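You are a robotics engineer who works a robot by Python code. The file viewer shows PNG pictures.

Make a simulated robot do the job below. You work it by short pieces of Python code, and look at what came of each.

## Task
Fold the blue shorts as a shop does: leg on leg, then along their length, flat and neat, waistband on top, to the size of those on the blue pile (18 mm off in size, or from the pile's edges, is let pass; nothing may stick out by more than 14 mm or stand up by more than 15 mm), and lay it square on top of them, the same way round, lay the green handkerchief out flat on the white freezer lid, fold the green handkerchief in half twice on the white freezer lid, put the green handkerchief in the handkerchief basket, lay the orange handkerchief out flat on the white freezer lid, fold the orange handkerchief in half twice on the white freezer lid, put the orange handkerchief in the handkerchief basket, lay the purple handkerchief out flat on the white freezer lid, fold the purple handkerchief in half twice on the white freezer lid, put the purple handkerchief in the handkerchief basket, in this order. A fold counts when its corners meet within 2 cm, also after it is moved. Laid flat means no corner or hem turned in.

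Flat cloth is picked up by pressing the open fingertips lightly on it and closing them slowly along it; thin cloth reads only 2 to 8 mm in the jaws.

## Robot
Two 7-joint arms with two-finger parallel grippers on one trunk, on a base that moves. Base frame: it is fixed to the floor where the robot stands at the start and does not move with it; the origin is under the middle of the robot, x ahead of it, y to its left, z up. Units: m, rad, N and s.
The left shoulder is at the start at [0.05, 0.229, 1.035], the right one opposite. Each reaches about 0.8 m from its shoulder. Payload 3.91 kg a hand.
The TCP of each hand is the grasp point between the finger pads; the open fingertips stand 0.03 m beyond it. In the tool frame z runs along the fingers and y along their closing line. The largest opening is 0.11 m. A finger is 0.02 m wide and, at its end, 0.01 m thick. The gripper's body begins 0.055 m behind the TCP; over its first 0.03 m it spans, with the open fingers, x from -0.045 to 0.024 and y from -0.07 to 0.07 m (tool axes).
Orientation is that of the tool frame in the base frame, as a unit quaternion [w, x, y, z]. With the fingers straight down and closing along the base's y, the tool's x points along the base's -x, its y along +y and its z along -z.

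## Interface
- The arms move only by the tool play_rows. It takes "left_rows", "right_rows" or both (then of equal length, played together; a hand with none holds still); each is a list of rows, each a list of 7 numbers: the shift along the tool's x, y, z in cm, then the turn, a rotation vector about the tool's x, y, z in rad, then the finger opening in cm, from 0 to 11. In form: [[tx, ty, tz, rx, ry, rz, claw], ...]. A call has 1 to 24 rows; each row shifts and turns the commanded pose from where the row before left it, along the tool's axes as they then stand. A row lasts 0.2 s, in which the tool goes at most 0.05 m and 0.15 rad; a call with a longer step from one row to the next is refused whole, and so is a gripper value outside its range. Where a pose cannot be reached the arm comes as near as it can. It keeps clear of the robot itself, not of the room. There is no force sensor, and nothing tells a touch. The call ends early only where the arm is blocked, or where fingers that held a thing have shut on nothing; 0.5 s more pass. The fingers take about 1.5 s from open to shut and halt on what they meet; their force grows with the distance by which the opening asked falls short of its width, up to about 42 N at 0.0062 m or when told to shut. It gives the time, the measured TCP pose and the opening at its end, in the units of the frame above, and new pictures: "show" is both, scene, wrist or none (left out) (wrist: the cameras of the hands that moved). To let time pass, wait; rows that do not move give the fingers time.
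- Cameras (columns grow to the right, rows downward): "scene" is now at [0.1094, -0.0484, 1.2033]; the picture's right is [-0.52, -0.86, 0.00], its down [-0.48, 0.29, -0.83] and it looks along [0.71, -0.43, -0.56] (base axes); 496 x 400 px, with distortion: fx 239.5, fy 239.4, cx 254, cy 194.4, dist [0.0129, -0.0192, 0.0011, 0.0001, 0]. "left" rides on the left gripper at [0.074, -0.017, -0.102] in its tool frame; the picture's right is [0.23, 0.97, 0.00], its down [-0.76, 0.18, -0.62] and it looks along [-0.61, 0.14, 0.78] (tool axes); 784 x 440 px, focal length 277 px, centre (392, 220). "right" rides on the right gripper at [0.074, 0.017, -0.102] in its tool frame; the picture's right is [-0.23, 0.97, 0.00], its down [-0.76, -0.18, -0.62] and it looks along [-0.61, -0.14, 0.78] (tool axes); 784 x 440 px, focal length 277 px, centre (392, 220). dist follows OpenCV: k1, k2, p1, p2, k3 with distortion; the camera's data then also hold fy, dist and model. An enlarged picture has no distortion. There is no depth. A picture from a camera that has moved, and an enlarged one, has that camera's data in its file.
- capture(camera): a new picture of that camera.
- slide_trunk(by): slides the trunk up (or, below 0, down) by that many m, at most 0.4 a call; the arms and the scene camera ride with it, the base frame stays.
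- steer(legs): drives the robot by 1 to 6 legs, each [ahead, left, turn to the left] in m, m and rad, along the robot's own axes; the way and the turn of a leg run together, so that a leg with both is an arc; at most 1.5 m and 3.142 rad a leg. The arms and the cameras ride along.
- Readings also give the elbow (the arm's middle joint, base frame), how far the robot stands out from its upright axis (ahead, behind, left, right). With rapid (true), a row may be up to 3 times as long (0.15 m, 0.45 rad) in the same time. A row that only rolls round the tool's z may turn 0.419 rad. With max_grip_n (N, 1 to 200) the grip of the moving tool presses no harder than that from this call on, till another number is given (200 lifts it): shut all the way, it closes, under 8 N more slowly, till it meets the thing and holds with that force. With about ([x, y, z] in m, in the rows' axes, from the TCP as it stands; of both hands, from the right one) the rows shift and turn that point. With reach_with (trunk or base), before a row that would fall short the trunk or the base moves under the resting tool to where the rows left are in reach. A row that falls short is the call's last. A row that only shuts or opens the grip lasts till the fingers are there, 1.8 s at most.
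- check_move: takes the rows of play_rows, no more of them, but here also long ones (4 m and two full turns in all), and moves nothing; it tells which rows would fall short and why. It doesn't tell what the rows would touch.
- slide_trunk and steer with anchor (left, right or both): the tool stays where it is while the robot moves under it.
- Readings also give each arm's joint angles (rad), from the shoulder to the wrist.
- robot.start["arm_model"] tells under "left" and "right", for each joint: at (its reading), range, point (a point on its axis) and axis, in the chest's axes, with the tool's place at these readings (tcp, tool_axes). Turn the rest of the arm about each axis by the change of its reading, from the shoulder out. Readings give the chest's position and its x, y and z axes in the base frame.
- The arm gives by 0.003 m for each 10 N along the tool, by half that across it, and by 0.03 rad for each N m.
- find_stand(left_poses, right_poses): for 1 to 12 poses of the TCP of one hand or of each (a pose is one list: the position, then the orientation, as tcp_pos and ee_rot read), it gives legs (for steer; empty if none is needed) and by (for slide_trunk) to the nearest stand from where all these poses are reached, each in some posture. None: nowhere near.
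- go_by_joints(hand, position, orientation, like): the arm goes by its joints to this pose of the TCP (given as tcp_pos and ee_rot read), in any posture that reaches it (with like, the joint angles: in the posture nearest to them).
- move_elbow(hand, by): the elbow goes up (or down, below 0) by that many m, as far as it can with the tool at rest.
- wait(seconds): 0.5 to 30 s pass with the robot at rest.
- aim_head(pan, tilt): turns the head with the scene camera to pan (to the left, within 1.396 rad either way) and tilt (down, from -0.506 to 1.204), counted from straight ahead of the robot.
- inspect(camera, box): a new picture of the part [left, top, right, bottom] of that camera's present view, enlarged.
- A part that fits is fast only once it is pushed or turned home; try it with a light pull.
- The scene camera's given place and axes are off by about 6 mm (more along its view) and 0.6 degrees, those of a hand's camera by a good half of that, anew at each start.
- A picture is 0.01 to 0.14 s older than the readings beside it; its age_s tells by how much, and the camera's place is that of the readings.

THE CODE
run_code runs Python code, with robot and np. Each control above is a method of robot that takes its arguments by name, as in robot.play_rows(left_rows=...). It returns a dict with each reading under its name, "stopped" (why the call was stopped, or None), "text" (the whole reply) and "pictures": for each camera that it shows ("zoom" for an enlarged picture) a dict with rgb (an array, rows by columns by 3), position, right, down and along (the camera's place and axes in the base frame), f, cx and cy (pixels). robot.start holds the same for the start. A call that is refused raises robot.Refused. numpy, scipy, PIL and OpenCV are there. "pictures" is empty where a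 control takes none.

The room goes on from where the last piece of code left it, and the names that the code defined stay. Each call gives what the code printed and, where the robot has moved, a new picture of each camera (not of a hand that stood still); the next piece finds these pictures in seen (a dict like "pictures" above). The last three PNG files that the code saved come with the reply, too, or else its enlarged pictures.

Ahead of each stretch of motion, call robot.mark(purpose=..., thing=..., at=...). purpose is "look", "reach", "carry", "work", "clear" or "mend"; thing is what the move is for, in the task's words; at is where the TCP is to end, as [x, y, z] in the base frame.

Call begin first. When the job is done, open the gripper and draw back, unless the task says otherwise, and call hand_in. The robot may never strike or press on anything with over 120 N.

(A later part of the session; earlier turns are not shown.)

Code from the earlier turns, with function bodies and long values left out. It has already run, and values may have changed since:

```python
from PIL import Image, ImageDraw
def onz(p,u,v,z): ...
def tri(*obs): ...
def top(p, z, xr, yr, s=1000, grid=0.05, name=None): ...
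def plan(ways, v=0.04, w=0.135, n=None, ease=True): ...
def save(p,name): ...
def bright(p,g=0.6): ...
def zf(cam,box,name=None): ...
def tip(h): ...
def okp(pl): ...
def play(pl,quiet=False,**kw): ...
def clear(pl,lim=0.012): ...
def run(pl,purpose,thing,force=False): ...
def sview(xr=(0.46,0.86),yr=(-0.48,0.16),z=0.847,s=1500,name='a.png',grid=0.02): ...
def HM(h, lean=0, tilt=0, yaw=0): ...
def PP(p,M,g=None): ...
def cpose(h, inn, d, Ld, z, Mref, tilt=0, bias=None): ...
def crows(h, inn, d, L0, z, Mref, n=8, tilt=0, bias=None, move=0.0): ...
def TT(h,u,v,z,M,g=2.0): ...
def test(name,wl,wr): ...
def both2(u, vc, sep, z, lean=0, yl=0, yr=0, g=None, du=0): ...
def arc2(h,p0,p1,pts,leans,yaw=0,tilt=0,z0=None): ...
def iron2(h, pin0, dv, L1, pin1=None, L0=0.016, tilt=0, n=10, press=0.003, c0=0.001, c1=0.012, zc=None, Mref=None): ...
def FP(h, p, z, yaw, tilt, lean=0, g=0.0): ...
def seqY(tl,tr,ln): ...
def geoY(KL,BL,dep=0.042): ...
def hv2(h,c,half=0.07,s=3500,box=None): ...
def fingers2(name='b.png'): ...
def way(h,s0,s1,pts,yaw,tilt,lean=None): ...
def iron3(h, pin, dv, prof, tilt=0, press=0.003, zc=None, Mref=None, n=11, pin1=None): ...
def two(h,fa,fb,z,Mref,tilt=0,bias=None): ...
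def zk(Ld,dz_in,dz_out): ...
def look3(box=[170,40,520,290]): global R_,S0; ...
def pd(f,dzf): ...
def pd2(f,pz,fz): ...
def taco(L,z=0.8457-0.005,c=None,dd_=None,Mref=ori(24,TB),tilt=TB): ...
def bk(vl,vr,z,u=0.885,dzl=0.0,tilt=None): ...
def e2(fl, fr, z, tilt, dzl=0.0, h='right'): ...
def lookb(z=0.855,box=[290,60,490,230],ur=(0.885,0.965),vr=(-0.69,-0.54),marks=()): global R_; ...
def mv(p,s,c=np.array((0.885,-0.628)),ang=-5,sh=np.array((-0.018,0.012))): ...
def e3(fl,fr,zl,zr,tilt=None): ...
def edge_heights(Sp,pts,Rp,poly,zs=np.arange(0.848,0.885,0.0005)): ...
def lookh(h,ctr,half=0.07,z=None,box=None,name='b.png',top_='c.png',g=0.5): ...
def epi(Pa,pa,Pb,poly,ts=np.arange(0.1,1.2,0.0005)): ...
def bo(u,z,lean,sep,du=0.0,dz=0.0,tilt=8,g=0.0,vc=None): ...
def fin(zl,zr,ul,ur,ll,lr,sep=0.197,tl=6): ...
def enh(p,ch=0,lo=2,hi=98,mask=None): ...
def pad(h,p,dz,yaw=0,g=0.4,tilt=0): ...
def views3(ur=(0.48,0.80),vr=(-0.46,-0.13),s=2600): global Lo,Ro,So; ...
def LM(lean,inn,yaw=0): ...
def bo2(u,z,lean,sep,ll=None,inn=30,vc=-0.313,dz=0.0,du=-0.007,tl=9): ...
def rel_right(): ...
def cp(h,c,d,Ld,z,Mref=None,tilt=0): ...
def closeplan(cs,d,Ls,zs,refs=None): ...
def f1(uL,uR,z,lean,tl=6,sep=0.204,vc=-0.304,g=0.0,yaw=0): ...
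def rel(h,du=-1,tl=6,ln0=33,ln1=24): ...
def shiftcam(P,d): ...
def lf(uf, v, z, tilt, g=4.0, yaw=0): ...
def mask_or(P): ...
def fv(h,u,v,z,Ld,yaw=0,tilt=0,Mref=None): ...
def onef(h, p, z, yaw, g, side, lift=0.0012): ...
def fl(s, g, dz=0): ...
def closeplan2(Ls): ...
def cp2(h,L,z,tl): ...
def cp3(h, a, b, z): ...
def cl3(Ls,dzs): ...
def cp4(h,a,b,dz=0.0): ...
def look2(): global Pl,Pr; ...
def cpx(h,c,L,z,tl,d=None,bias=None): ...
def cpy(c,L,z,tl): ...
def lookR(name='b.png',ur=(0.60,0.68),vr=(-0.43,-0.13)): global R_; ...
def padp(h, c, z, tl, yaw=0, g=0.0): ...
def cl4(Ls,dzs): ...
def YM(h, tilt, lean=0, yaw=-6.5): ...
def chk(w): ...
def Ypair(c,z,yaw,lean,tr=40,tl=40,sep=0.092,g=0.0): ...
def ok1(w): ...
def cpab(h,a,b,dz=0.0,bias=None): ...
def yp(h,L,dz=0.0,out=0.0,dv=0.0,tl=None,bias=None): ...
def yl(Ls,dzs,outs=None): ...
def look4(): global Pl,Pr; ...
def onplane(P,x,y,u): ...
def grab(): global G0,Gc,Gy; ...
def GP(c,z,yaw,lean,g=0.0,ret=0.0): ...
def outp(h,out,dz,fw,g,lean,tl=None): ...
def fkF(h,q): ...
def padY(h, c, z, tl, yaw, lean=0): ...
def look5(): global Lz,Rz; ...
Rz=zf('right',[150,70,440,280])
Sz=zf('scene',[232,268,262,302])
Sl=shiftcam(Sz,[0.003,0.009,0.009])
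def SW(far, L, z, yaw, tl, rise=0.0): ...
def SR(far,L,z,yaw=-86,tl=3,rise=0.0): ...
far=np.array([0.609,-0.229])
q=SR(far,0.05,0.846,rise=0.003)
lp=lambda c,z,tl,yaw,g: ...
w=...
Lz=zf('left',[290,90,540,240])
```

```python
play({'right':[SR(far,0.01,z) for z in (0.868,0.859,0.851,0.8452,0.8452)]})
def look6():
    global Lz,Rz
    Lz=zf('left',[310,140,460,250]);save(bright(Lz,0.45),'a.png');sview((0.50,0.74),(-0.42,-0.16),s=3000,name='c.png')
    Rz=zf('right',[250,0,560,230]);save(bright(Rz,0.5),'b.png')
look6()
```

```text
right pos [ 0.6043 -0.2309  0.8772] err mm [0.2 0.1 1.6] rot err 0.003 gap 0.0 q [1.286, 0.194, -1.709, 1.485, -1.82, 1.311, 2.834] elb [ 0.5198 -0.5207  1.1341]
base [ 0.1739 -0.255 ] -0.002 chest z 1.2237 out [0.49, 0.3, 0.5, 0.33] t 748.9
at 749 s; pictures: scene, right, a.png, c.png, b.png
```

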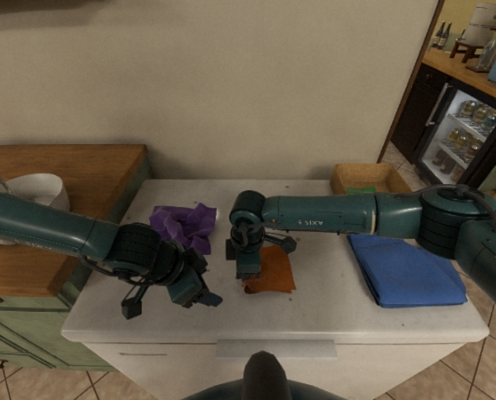

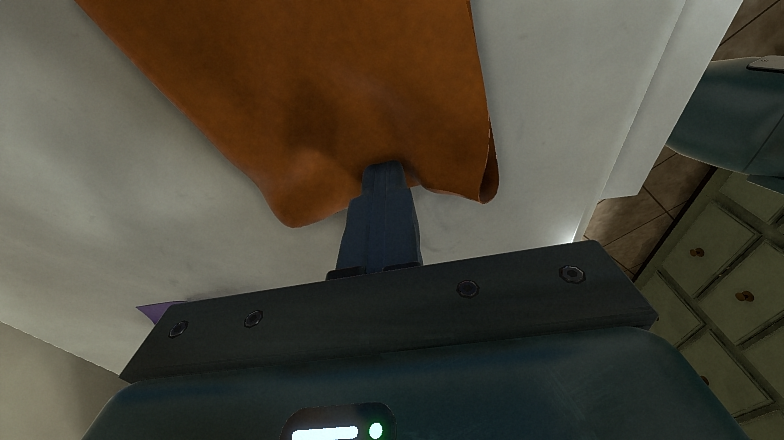

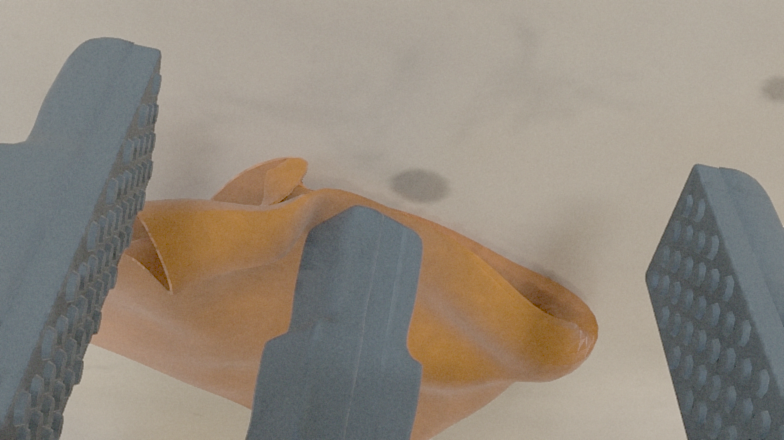

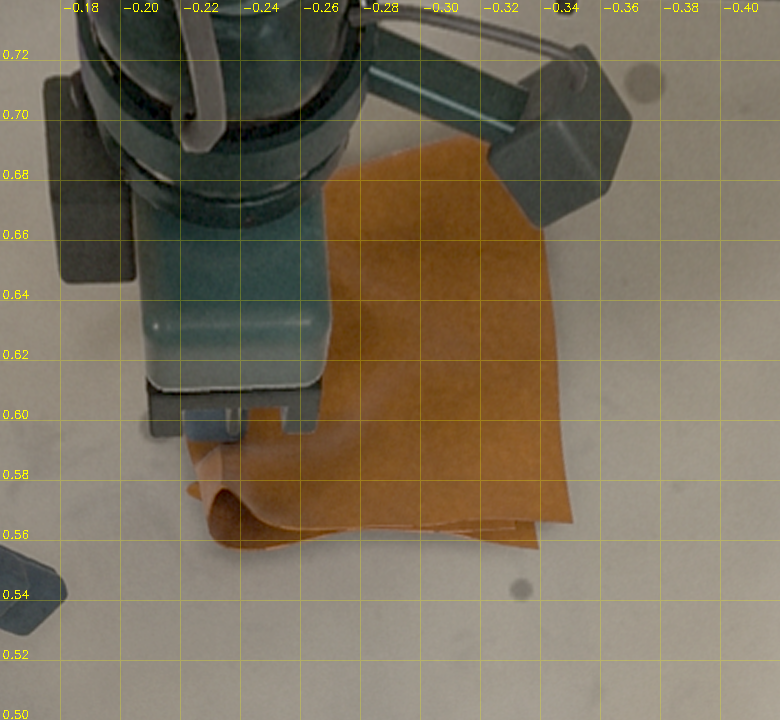

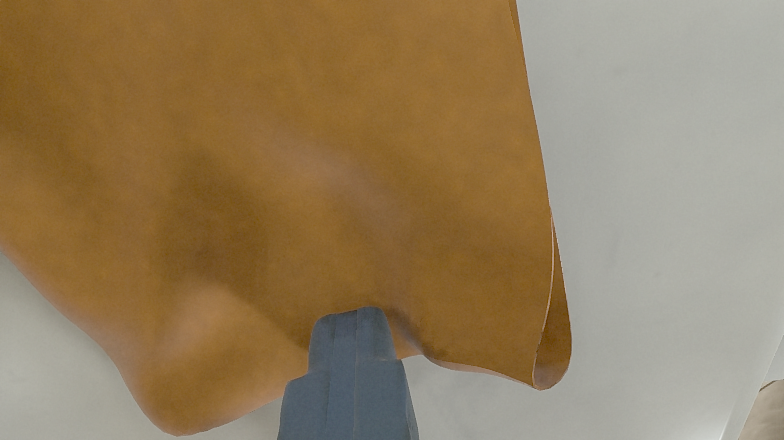

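```python
Lz=zf('left',[335,160,395,205]);save(bright(Lz,0.42),'a.png')
Sz=zf('scene',[236,276,258,298]);save(bright(Sz,0.5),'b.png');print(Lz['position'])
```

```text
[ 0.4778 -0.059   0.9822]
at 749 s; pictures: a.png, b.png
```

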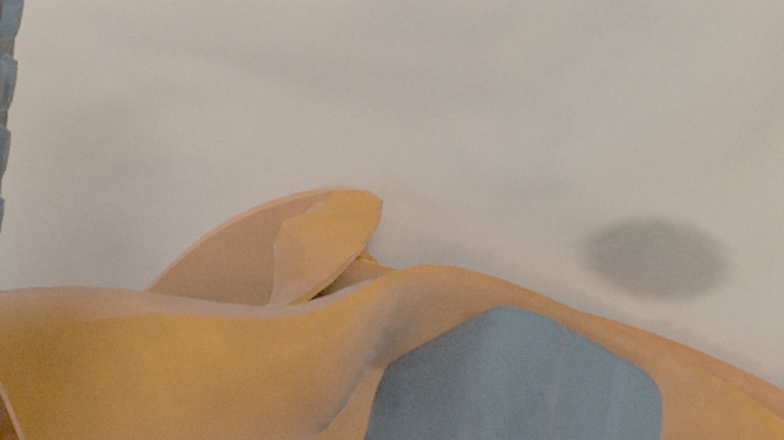

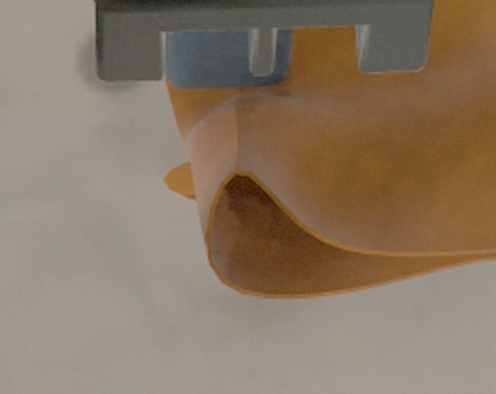

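```python
Sl=shiftcam(Sz,[0.003,0.009,0.009])
print('tip',tri((Lz,375,192),(Sl,165,181)),'flap',[onz(Lz,x,y,0.860) for x,y in ((375,192),(310,215),(280,290),(200,240),(360,255))])
cR=np.array([0.6045,-0.240])
def pinR(tl): return padY('right',cR,0.8442,tl,-86)
cL=np.array([0.5765,-0.2185])
w={'right':[pinR(8),pinR(14),pinR(20),pinR(20)],'left':[lp((0.558,-0.165),0.888,32,-64,3.0),lp((0.568,-0.19),0.88,39,-69,0),padY('left',cL+[-0.002,0.008],0.872,42,-71),padY('left',cL,0.866,42,-71)]}
pl=plan(w,v=0.014);print(ok1(w),clear(pl,0.03))
```

```text
tip (array([ 0.5781, -0.2134,  0.8569]), [0.0005, 0.0005]) flap [array([ 0.575 , -0.2094,  0.86  ]), array([ 0.5737, -0.2161,  0.86  ]), array([ 0.5789, -0.227 ,  0.86  ]), array([ 0.5702, -0.2264,  0.86  ]), array([ 0.5798, -0.2174,  0.86  ])]
['r:ok', 'l:ok'] {'hands': 0.022, 'right-lid': 0.024}
at 749 s; pictures: scene
```

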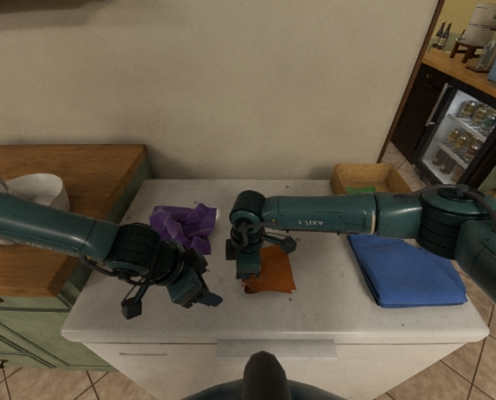

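```python
cL=np.array([0.577,-0.221])
w['left'][2]=padY('left',cL+[-0.003,0.010],0.870,42,-71);w['left'][3]=padY('left',cL+[-0.001,0.002],0.863,42,-71)
run(plan(w,v=0.014),'mend','orange handkerchief (unroll the cuff)')
Lz=zf('left',[320,100,480,220]);save(bright(Lz,0.45),'a.png');sview((0.52,0.64),(-0.30,-0.17),s=6000,name='c.png',grid=0.01)
Rz=zf('right',[300,90,540,240]);save(bright(Rz,0.5),'b.png')
```

```text
ok 6 {'hands': 0.02}
right pos [ 0.6049 -0.241   0.8778] err mm [0.3 0.8 2.3] rot err 0.006 gap 0.0 q [1.192, 0.389, -1.613, 1.6, -1.784, 1.075, 2.698] elb [ 0.4968 -0.5796  1.114 ]
left pos [ 0.5701 -0.2067  0.891 ] err mm [-1.5 -0.3 -0.3] rot err 0.004 gap 0.0 q [1.518, 0.674, -2.194, 1.997, -2.37, 0.309, -2.562] elb [0.4783 0.1587 1.1991]
base [ 0.1739 -0.255 ] -0.002 chest z 1.2236 out [0.49, 0.3, 0.48, 0.39] t 750.8
at 751 s; pictures: scene, right, left, a.png, c.png, b.png
```

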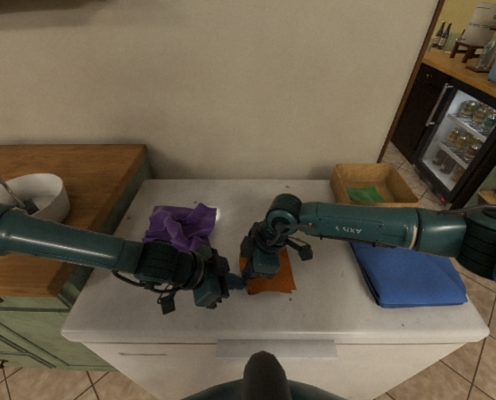

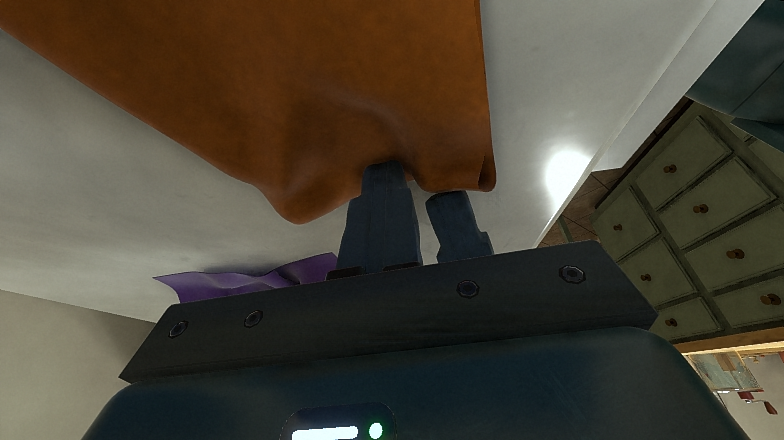

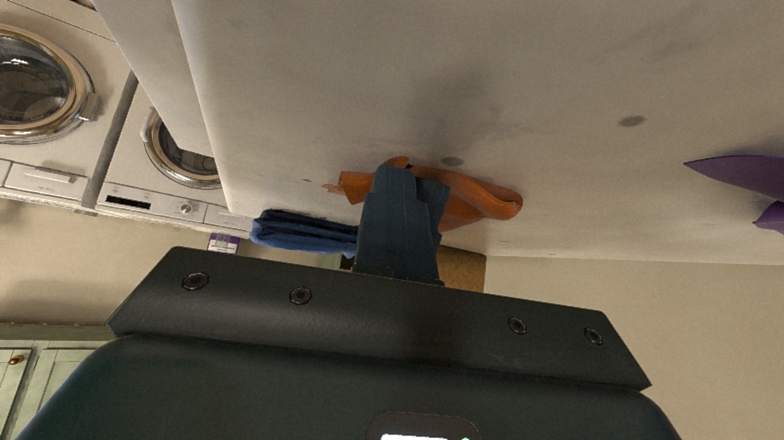

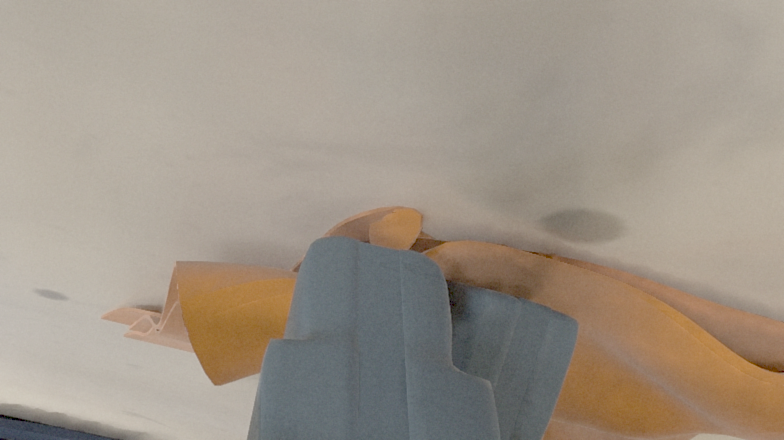

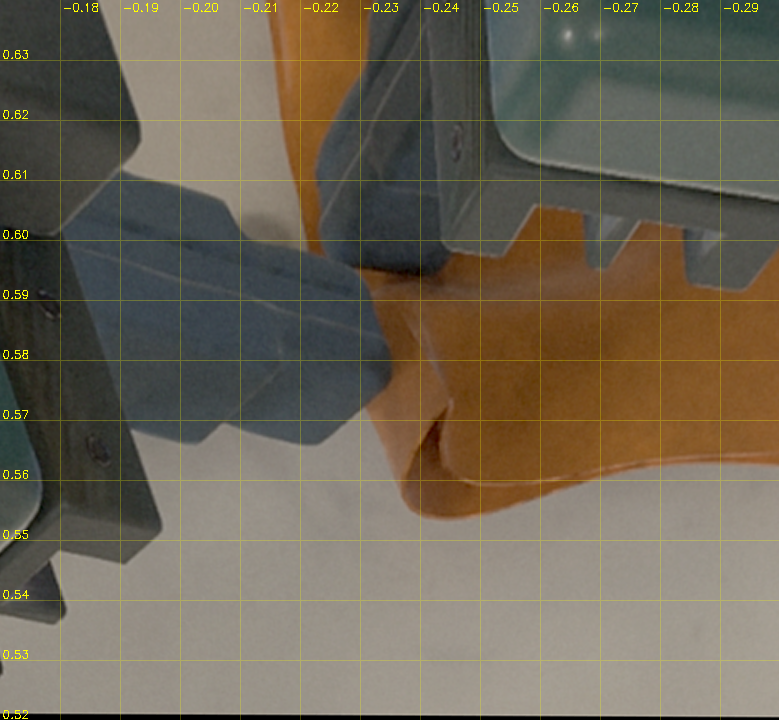

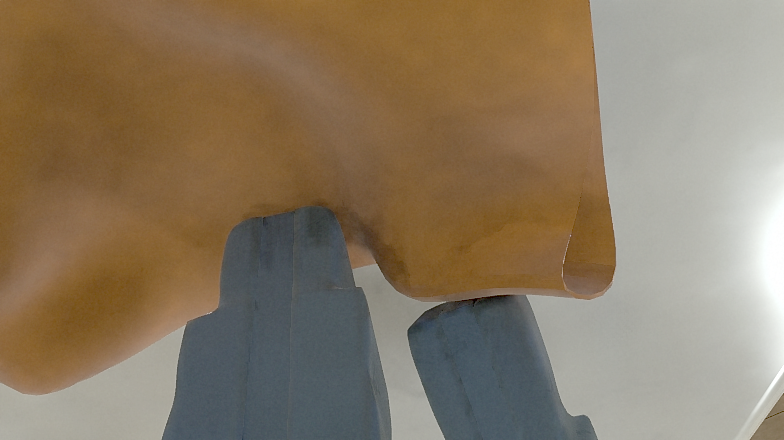

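```python
zl=0.8515;dr=np.array([-0.99,-0.12])
pl={'left':[padY('left',cL,0.857,42,-71),padY('left',cL,zl,42,-71),padY('left',cL,zl,42,-71)]+[padY('left',cL+dr*s,zl,42,-71) for s in (0.004,0.008,0.012,0.016)]}
print(okp(pl));play(pl)
def look7():
    global Lz,Rz
    Lz=zf('left',[320,100,520,240]);save(bright(Lz,0.45),'a.png');sview((0.52,0.66),(-0.37,-0.17),s=4000,name='c.png',grid=0.01)
    Rz=zf('right',[300,90,540,240]);save(bright(Rz,0.5),'b.png')
look7()
```

```text
ok
left pos [ 0.5567 -0.2098  0.8813] err mm [-0.1  0.5  1.5] rot err 0.007 gap 0.0 q [1.429, 0.698, -2.131, 2.019, -2.459, 0.363, -2.536] elb [0.4714 0.1637 1.1781]
base [ 0.1739 -0.255 ] -0.002 chest z 1.2236 out [0.49, 0.3, 0.49, 0.39] t 752.5
at 753 s; pictures: scene, left, a.png, c.png, b.png
```

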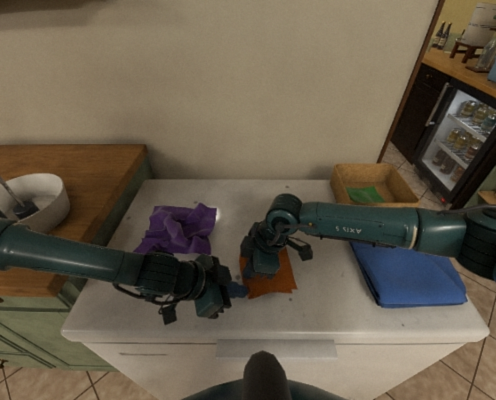

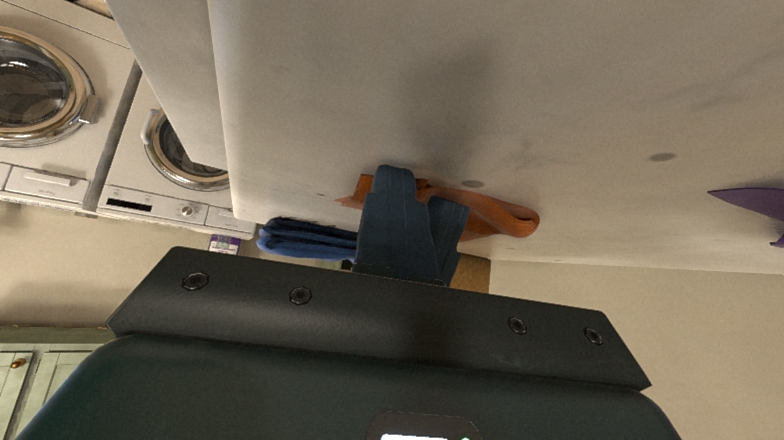

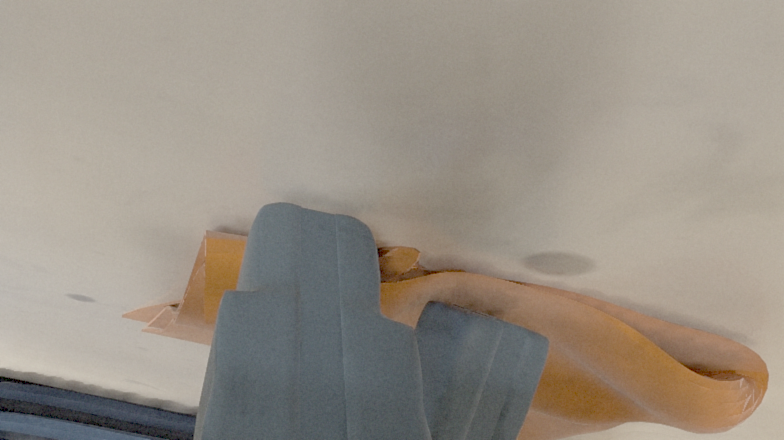

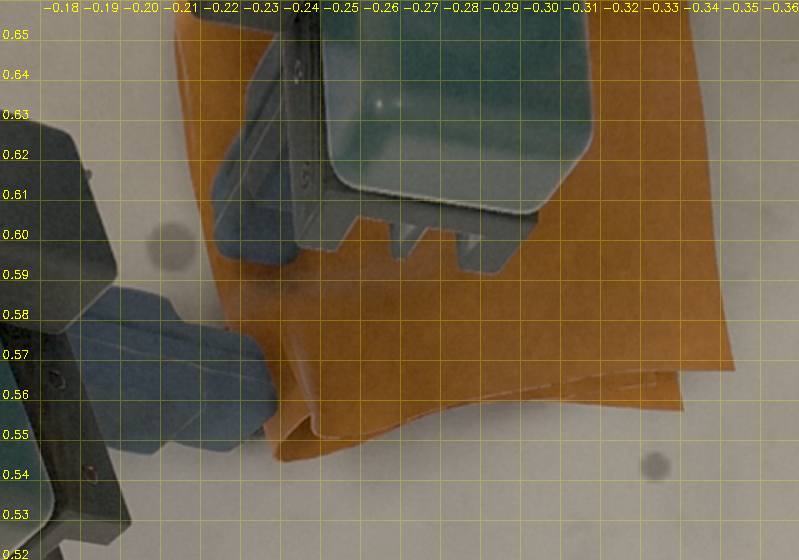

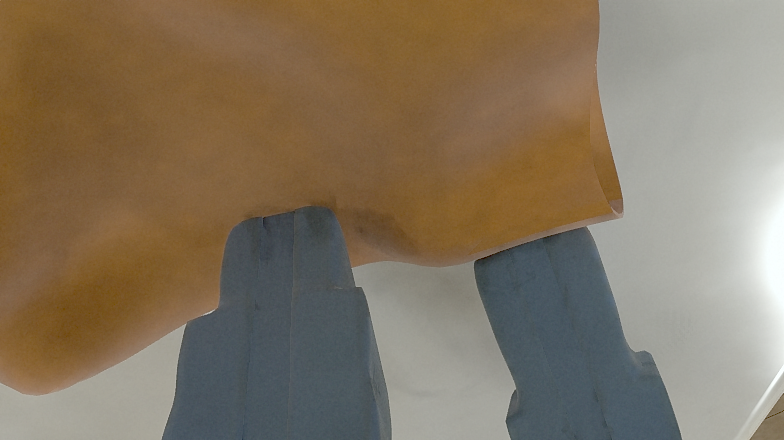

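```python
c1=cL+dr*0.016
run(plan({'left':[padY('left',c1+[0,0.006],0.859,42,-71),padY('left',c1+[0.004,0.022],0.872,38,-70),padY('left',(0.572,-0.185),0.885,30,-68)]},v=0.012),'mend','orange handkerchief (unroll the cuff)')
Lz=zf('left',[320,90,480,210]);save(bright(Lz,0.45),'a.png');sview((0.52,0.66),(-0.37,-0.17),s=4000,name='c.png',grid=0.01);
```

```text
ok 5 {'hands': 0.018}
left pos [ 0.5684 -0.1777  0.9146] err mm [-0.9  0.6 -0.9] rot err 0.007 gap 0.0 q [1.777, 0.613, -2.344, 2.072, -2.077, 0.428, -2.609] elb [0.4857 0.1442 1.2629]
base [ 0.1739 -0.255 ] -0.002 chest z 1.2236 out [0.49, 0.3, 0.47, 0.39] t 754.6
at 755 s; pictures: scene, left, a.png, c.png
```

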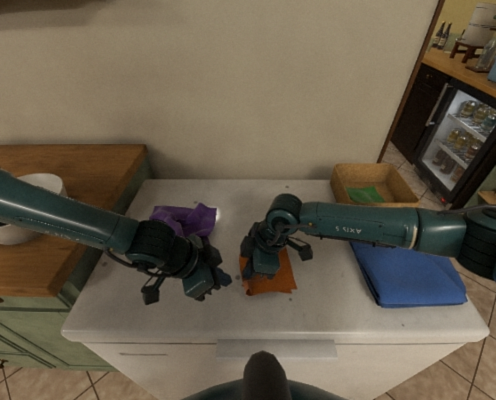

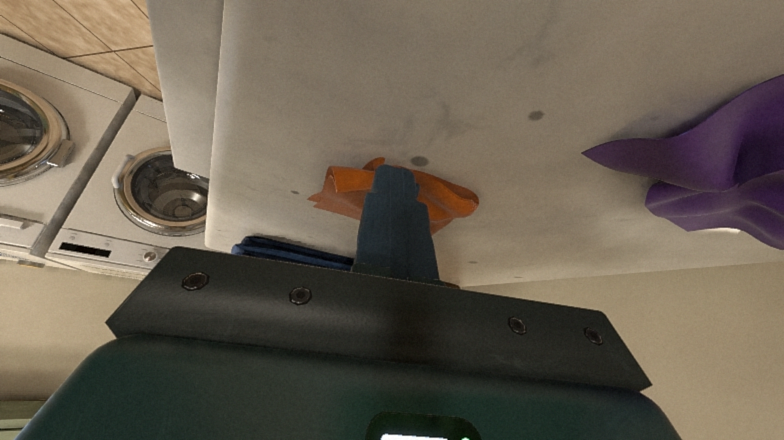

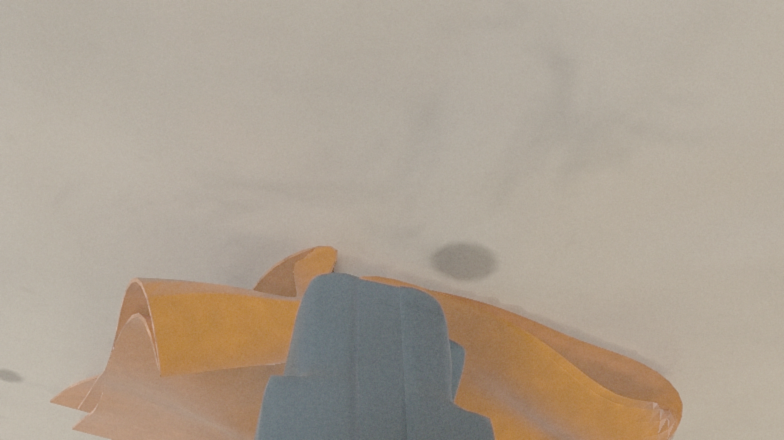

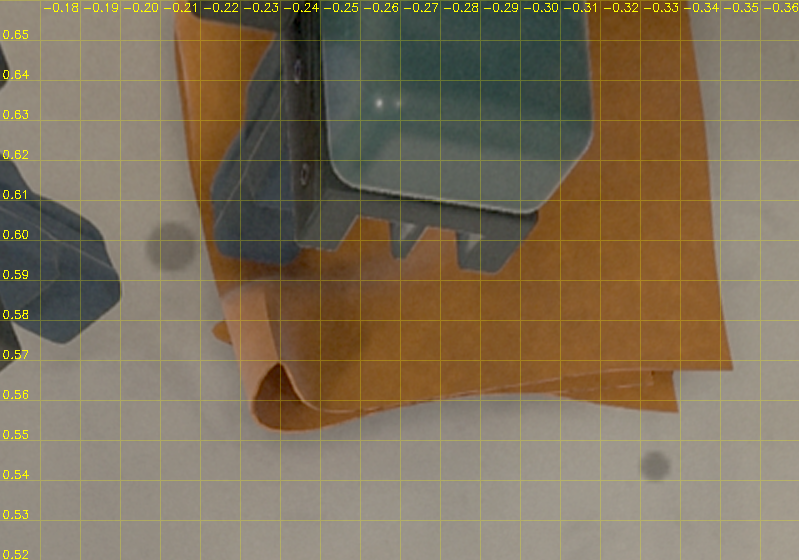

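```python
def SL(far,L,z,yaw=6,tl=0,rise=0.0):
    n=np.array([np.cos(np.radians(yaw)),np.sin(np.radians(yaw))]);ln=np.degrees(np.arcsin(rise/max(L,0.01)))
    c=np.array(far)-n*L/2
    return PP((*c,z+rise/2+0.009*abs(np.sin(np.radians(tl)))),HM('left',-ln,tl,yaw),max(0,(L-0.01)*100))
q=SL((0.6,-0.2),0.05,0.855,rise=0.002);print(q[0]+q[1]@[0,0.025,0.03],q[0]+q[1]@[0,-0.025,0.03])
cR=np.array([0.592,-0.326])
wl=[padY('left',(0.56,-0.15),0.905,15,-35),padY('left',(0.555,-0.13),0.915,4,10),padY('left',(0.57,-0.135),0.915,0,55),SL((0.598,-0.165),0.01,0.905,-6),SL((0.606,-0.19),0.01,0.885)]
wr=[padY('right',(0.6045,-0.242),0.866,20,-86),padY('right',(0.60,-0.275),0.888,24,-86),padY('right',cR+[0,0.004],0.875,28,-86),padY('right',cR,0.856,30,-86),padY('right',cR,0.8455,30,-86)]
w={'left':wl,'right':wr};pl=plan(w,v=0.02,w=0.145)
print(ok1(w),clear(pl,0.02),len(pl['left']),clear({'left':[SL((0.606,-0.224),0.01,0.855)],'right':[wr[-1]]}))
```

```text
[ 0.5503 -0.2052  0.857 ] [ 0.6   -0.2    0.855]
['l:row 5 (row 5: the arm would meet the other arm; short by 0.035 m and 0', 'r:ok'] {'hands': 0.033} 23 {'hands': 0.013}
at 755 s; pictures: scene
```

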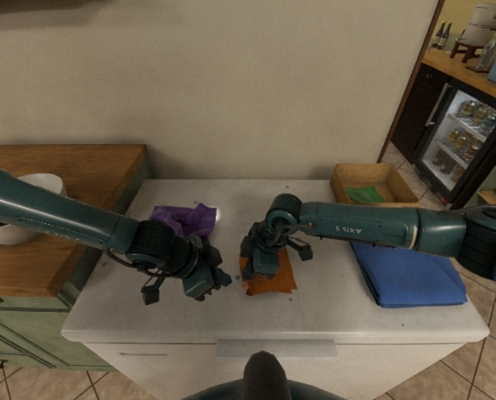

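```python
wr[2]=padY('right',cR+[0,0.004],0.875,31,-86);wr[3]=padY('right',cR,0.856,34,-86);wr[4]=padY('right',cR,0.8455,34,-86)
w={'left':wl,'right':wr};pl=plan(w,v=0.02,w=0.145)
print(clear({'left':[SL((0.606,-0.226),0.01,0.853)],'right':[wr[-1]]}))
if run(pl,'mend','orange handkerchief (unroll the cuff)'):
    Lz=zf('left',[270,20,560,240]);save(bright(Lz,0.45),'a.png');sview((0.52,0.70),(-0.37,-0.17),s=4000,name='c.png',grid=0.01)
    Rz=zf('right',[260,90,520,250]);save(bright(Rz,0.5),'b.png')
```

```text
{'hands': 0.019}
ok 23 {'hands': 0.033}
left pos [ 0.6005 -0.1905  0.915 ] err mm [-0.6  0.1  0. ] rot err 0.002 gap 0.0 q [1.621, 0.365, -2.018, 1.723, -1.587, 1.138, -0.113] elb [0.5226 0.0713 1.2301]
right pos [ 0.5933 -0.3348  0.8767] err mm [0.6 0.5 1.3] rot err 0.004 gap 0.0 q [1.061, 0.757, -1.515, 1.74, -1.553, 0.894, 2.318] elb [ 0.4331 -0.6792  1.108 ]
base [ 0.1739 -0.255 ] -0.002 chest z 1.2241 out [0.48, 0.3, 0.39, 0.49] t 759.7
at 760 s; pictures: scene, right, left, a.png, c.png, b.png
```

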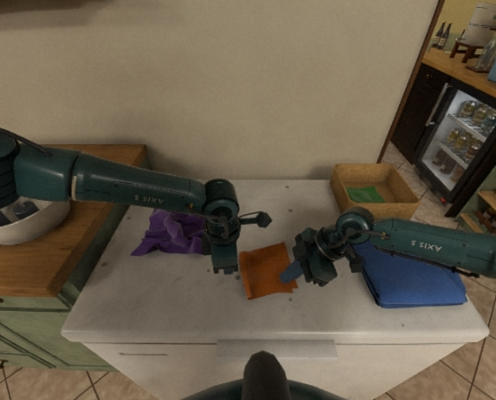

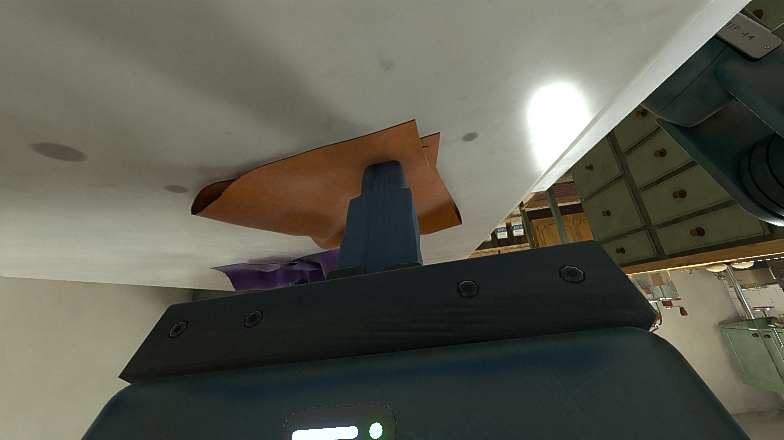

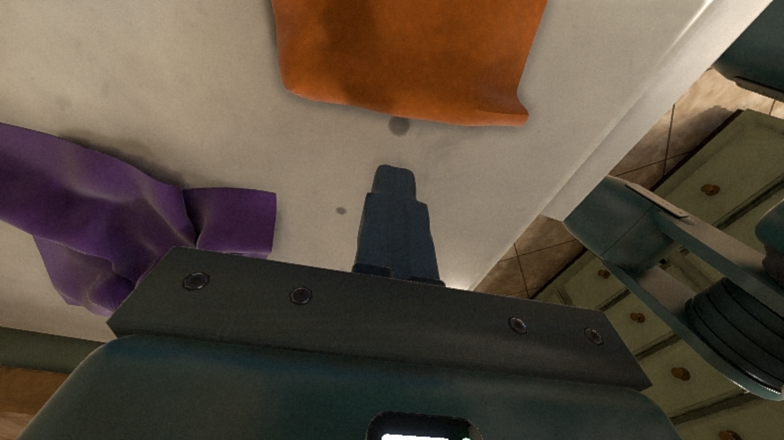

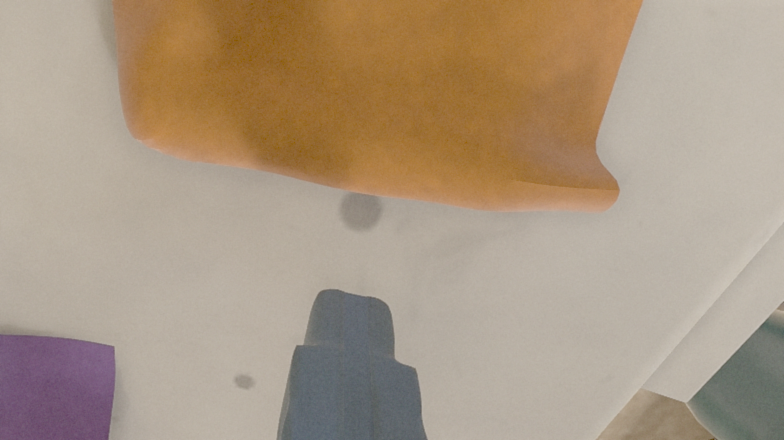

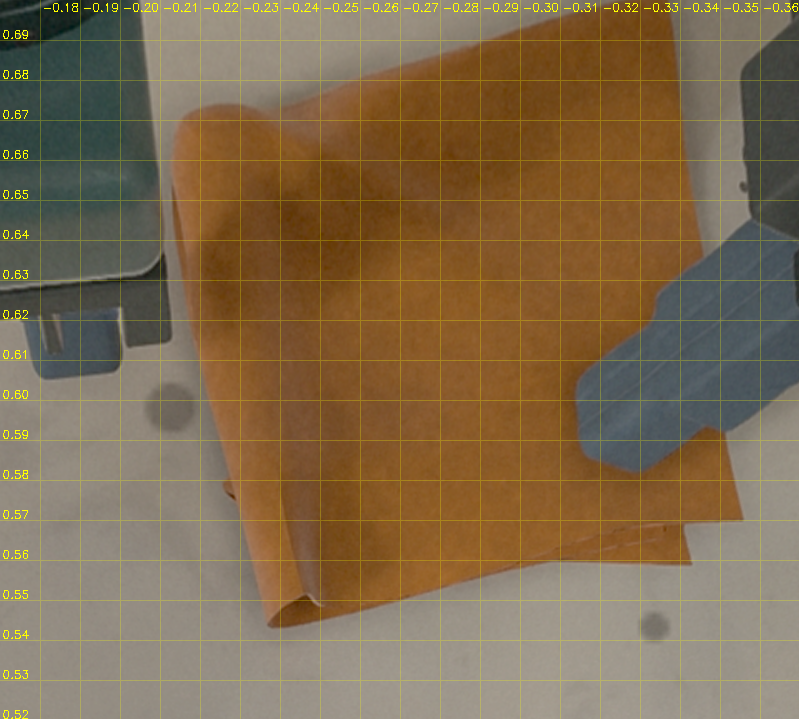

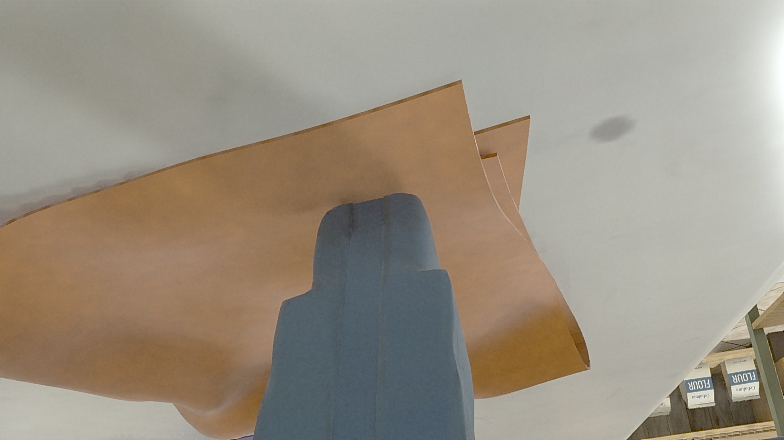

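```python
print('FR',onz(Rz,461,81,0.8475),'NL',onz(Rz,529,116,0.846),'NR',onz(Rz,497,154,0.847),'FRedge',onz(Rz,480,156,0.848))
def padH(c,z,tl,yaw=0):
    M=HM('left',0,tl,yaw);e=np.array([np.sin(np.radians(yaw)),-np.cos(np.radians(yaw))])
    cc=np.array(c)+e*0.009*np.cos(np.radians(tl));return PP((*cc,z+0.009*np.sin(np.radians(tl))),M,0.0)
pR=np.array([0.561,-0.333]);pL=np.array([0.586,-0.247])
for tl in (25,30,35,40):
    w={'right':[padY('right',pR,0.843,3,-88,2)],'left':[padH(pL,0.853,tl,4)]}
    print(tl,clear(w))
```

```text
FR [ 0.5746 -0.3571  0.8475] NL [ 0.5635 -0.3428  0.846 ] NR [ 0.569  -0.3346  0.847 ] FRedge [ 0.5721 -0.3366  0.848 ]
25 {'hands': 0.007}
30 {'hands': 0.017}
35 {'hands': 0.029}
40 {'hands': 0.042}
at 760 s; pictures: none, as the robot has not moved
```

```python
pR=np.array([0.5615,-0.3395]);yR=-82
w={'right':[padY('right',cR+[-0.001,-0.002],0.858,33,-86),padY('right',(0.574,-0.342),0.868,18,-84),padY('right',pR+[-0.001,0],0.858,5,yR,2),padY('right',pR,0.850,2,yR,2)],
   'left':[padH((0.60,-0.195),0.892,12,5),padH((0.592,-0.225),0.895,24,5),padH(pL,0.882,30,5),padH(pL,0.870,30,5)]}
if run(plan(w,v=0.014),'mend','orange handkerchief (square the top layer)'):
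    Rz=zf('right',[300,110,460,220]);save(bright(Rz,0.5),'b.png');top(bright(Rz,0.5),0.847,(0.54,0.62),(-0.39,-0.29),s=8000,grid=0.01,name='a.png')
    sview((0.52,0.70),(-0.37,-0.17),s=4000,name='c.png',grid=0.01)
```

```text
ok 7 {'hands': 0.018}
right pos [ 0.5632 -0.3406  0.8803] err mm [ 0.5 -0.2  0. ] rot err 0.003 gap 0.0 q [1.258, 0.553, -1.698, 1.838, -1.862, 1.347, 2.756] elb [ 0.4846 -0.6262  1.137 ]
left pos [ 0.5845 -0.2397  0.9006] err mm [-0.9  0.1  0.1] rot err 0.006 gap 0.0 q [1.421, 0.55, -1.911, 1.831, -1.709, 0.684, -0.197] elb [0.497  0.1238 1.176 ]
base [ 0.1739 -0.2551] -0.002 chest z 1.224 out [0.46, 0.3, 0.44, 0.43] t 761.5
at 761 s; pictures: scene, right, left, b.png, a.png, c.png
```

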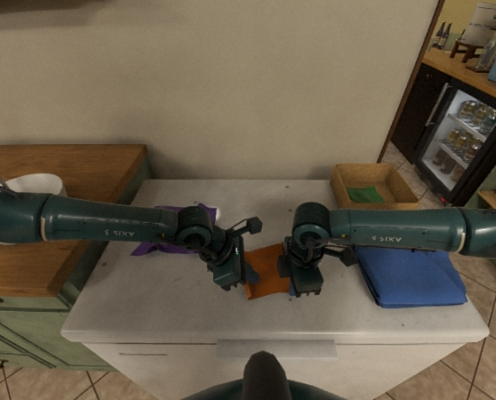

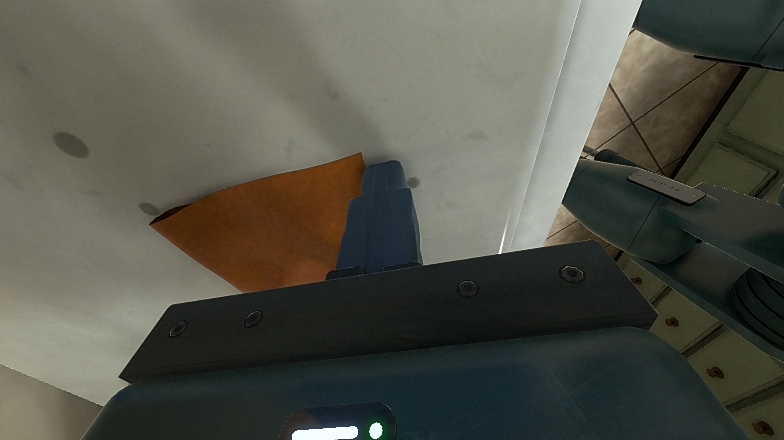

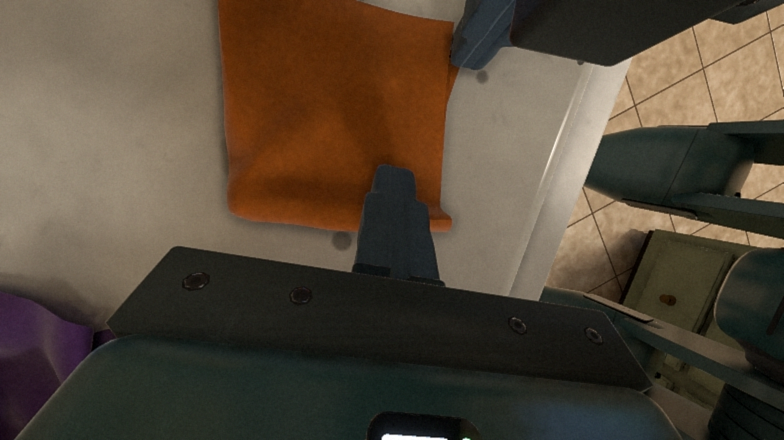

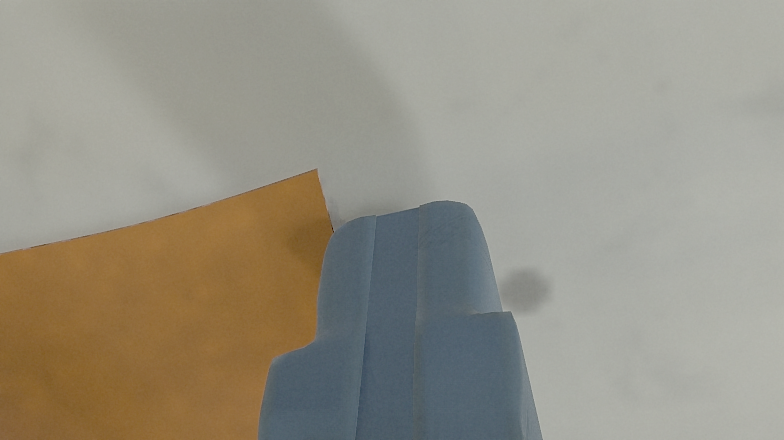

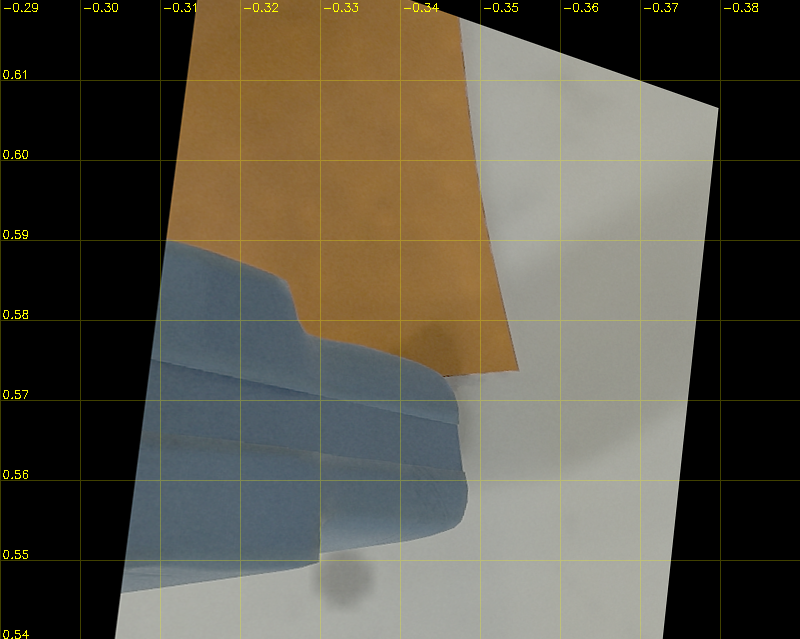

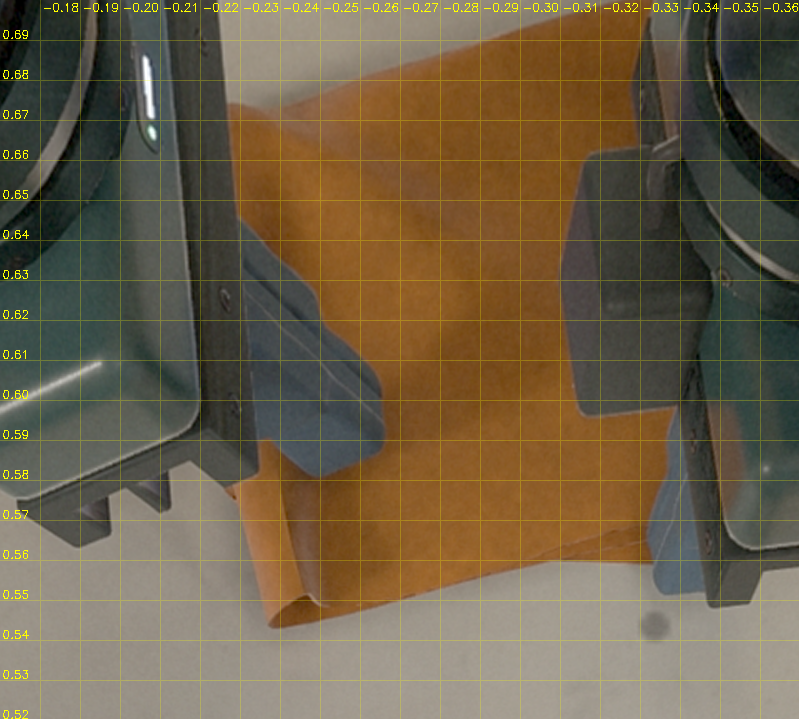

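```python
pR=np.array([0.5603,-0.3385]);zr=0.8422;zl=0.8535
pl={'right':[padY('right',pR,0.846,2,yR,2)]+[padY('right',pR,zr,2,yR,2)]*3,'left':[padH(pL,0.866,30,5),padH(pL,0.859,30,5),padH(pL,zl,30,5),padH(pL,zl,30,5)]}
for f in (0.33,0.66,1.0):
    pl['right'].append(pl['right'][-1]);pl['left'].append(padH(pL+f*np.array([-0.001,0.011]),zl,30,5-4*f))
play(pl)
def look8():
    global Rz,Lz
    Rz=zf('right',[300,110,460,220]);top(bright(Rz,0.5),0.847,(0.54,0.62),(-0.39,-0.29),s=8000,grid=0.01,name='a.png')
    Lz=zf('left',[380,0,520,140]);save(bright(Lz,0.5),'b.png')
    sview((0.52,0.70),(-0.37,-0.17),s=4000,name='c.png',grid=0.01)
look8()
```

```text
right pos [ 0.562  -0.3389  0.8758] err mm [0.5 0.5 3.3] rot err 0.007 gap 0.0 q [1.248, 0.548, -1.702, 1.834, -1.874, 1.337, 2.758] elb [ 0.4841 -0.6252  1.1339]
left pos [ 0.5841 -0.2305  0.8863] err mm [-0.8 -1.7  2.3] rot err 0.015 gap 0.0 q [1.405, 0.56, -1.937, 1.794, -1.634, 0.651, -0.36] elb [0.4941 0.126  1.1719]
base [ 0.1739 -0.255 ] -0.002 chest z 1.2239 out [0.46, 0.3, 0.45, 0.43] t 763.3
at 763 s; pictures: scene, right, left, a.png, b.png, c.png
```

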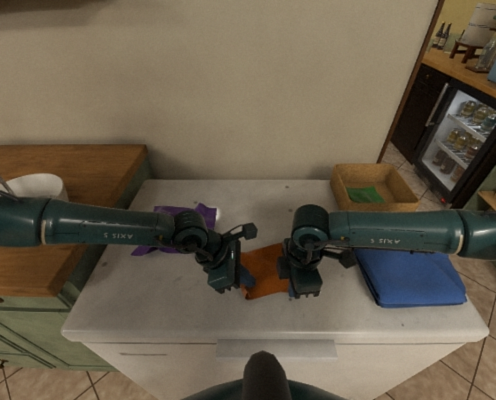

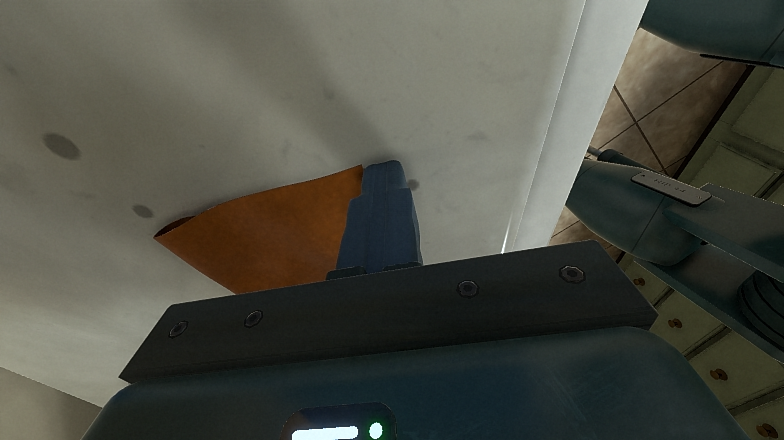

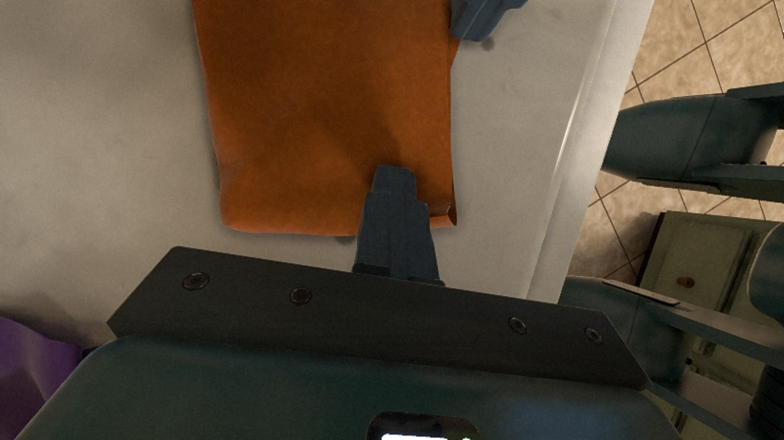

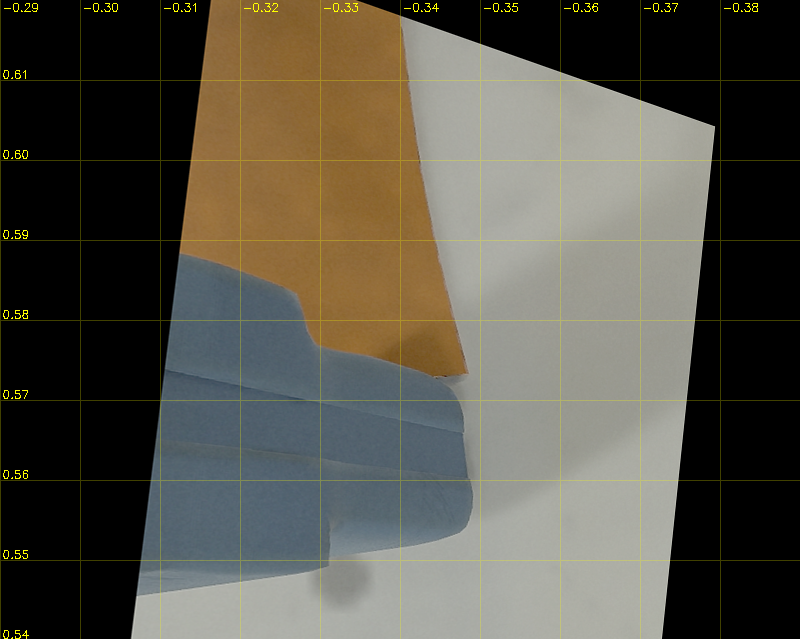

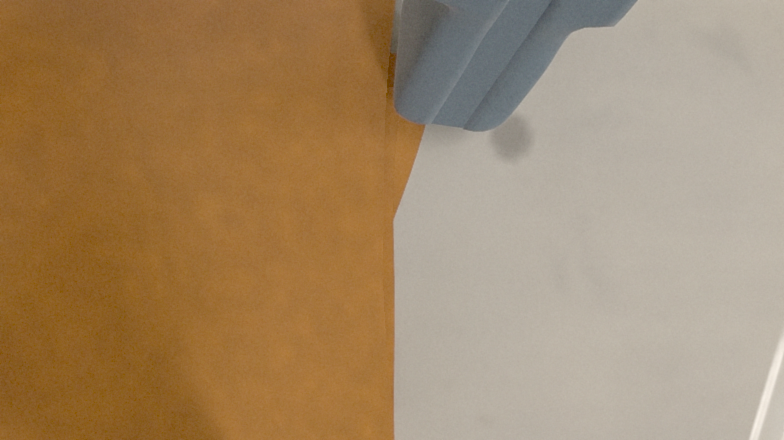

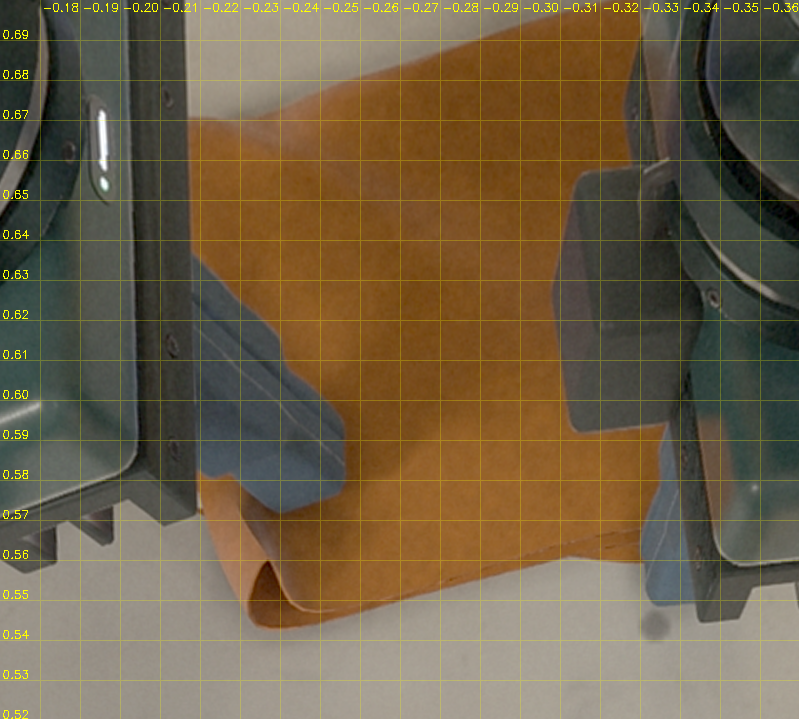

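```python
Lz=zf('left',[430,0,480,60]);Image.fromarray(enh(Lz,0)).save('a.png');save(bright(Lz,0.5),'b.png')
Sz=zf('scene',[276,282,300,300]);Image.fromarray(enh(Sz,0)).save('c.png')
```

```text
at 763 s; pictures: a.png, b.png, c.png
```

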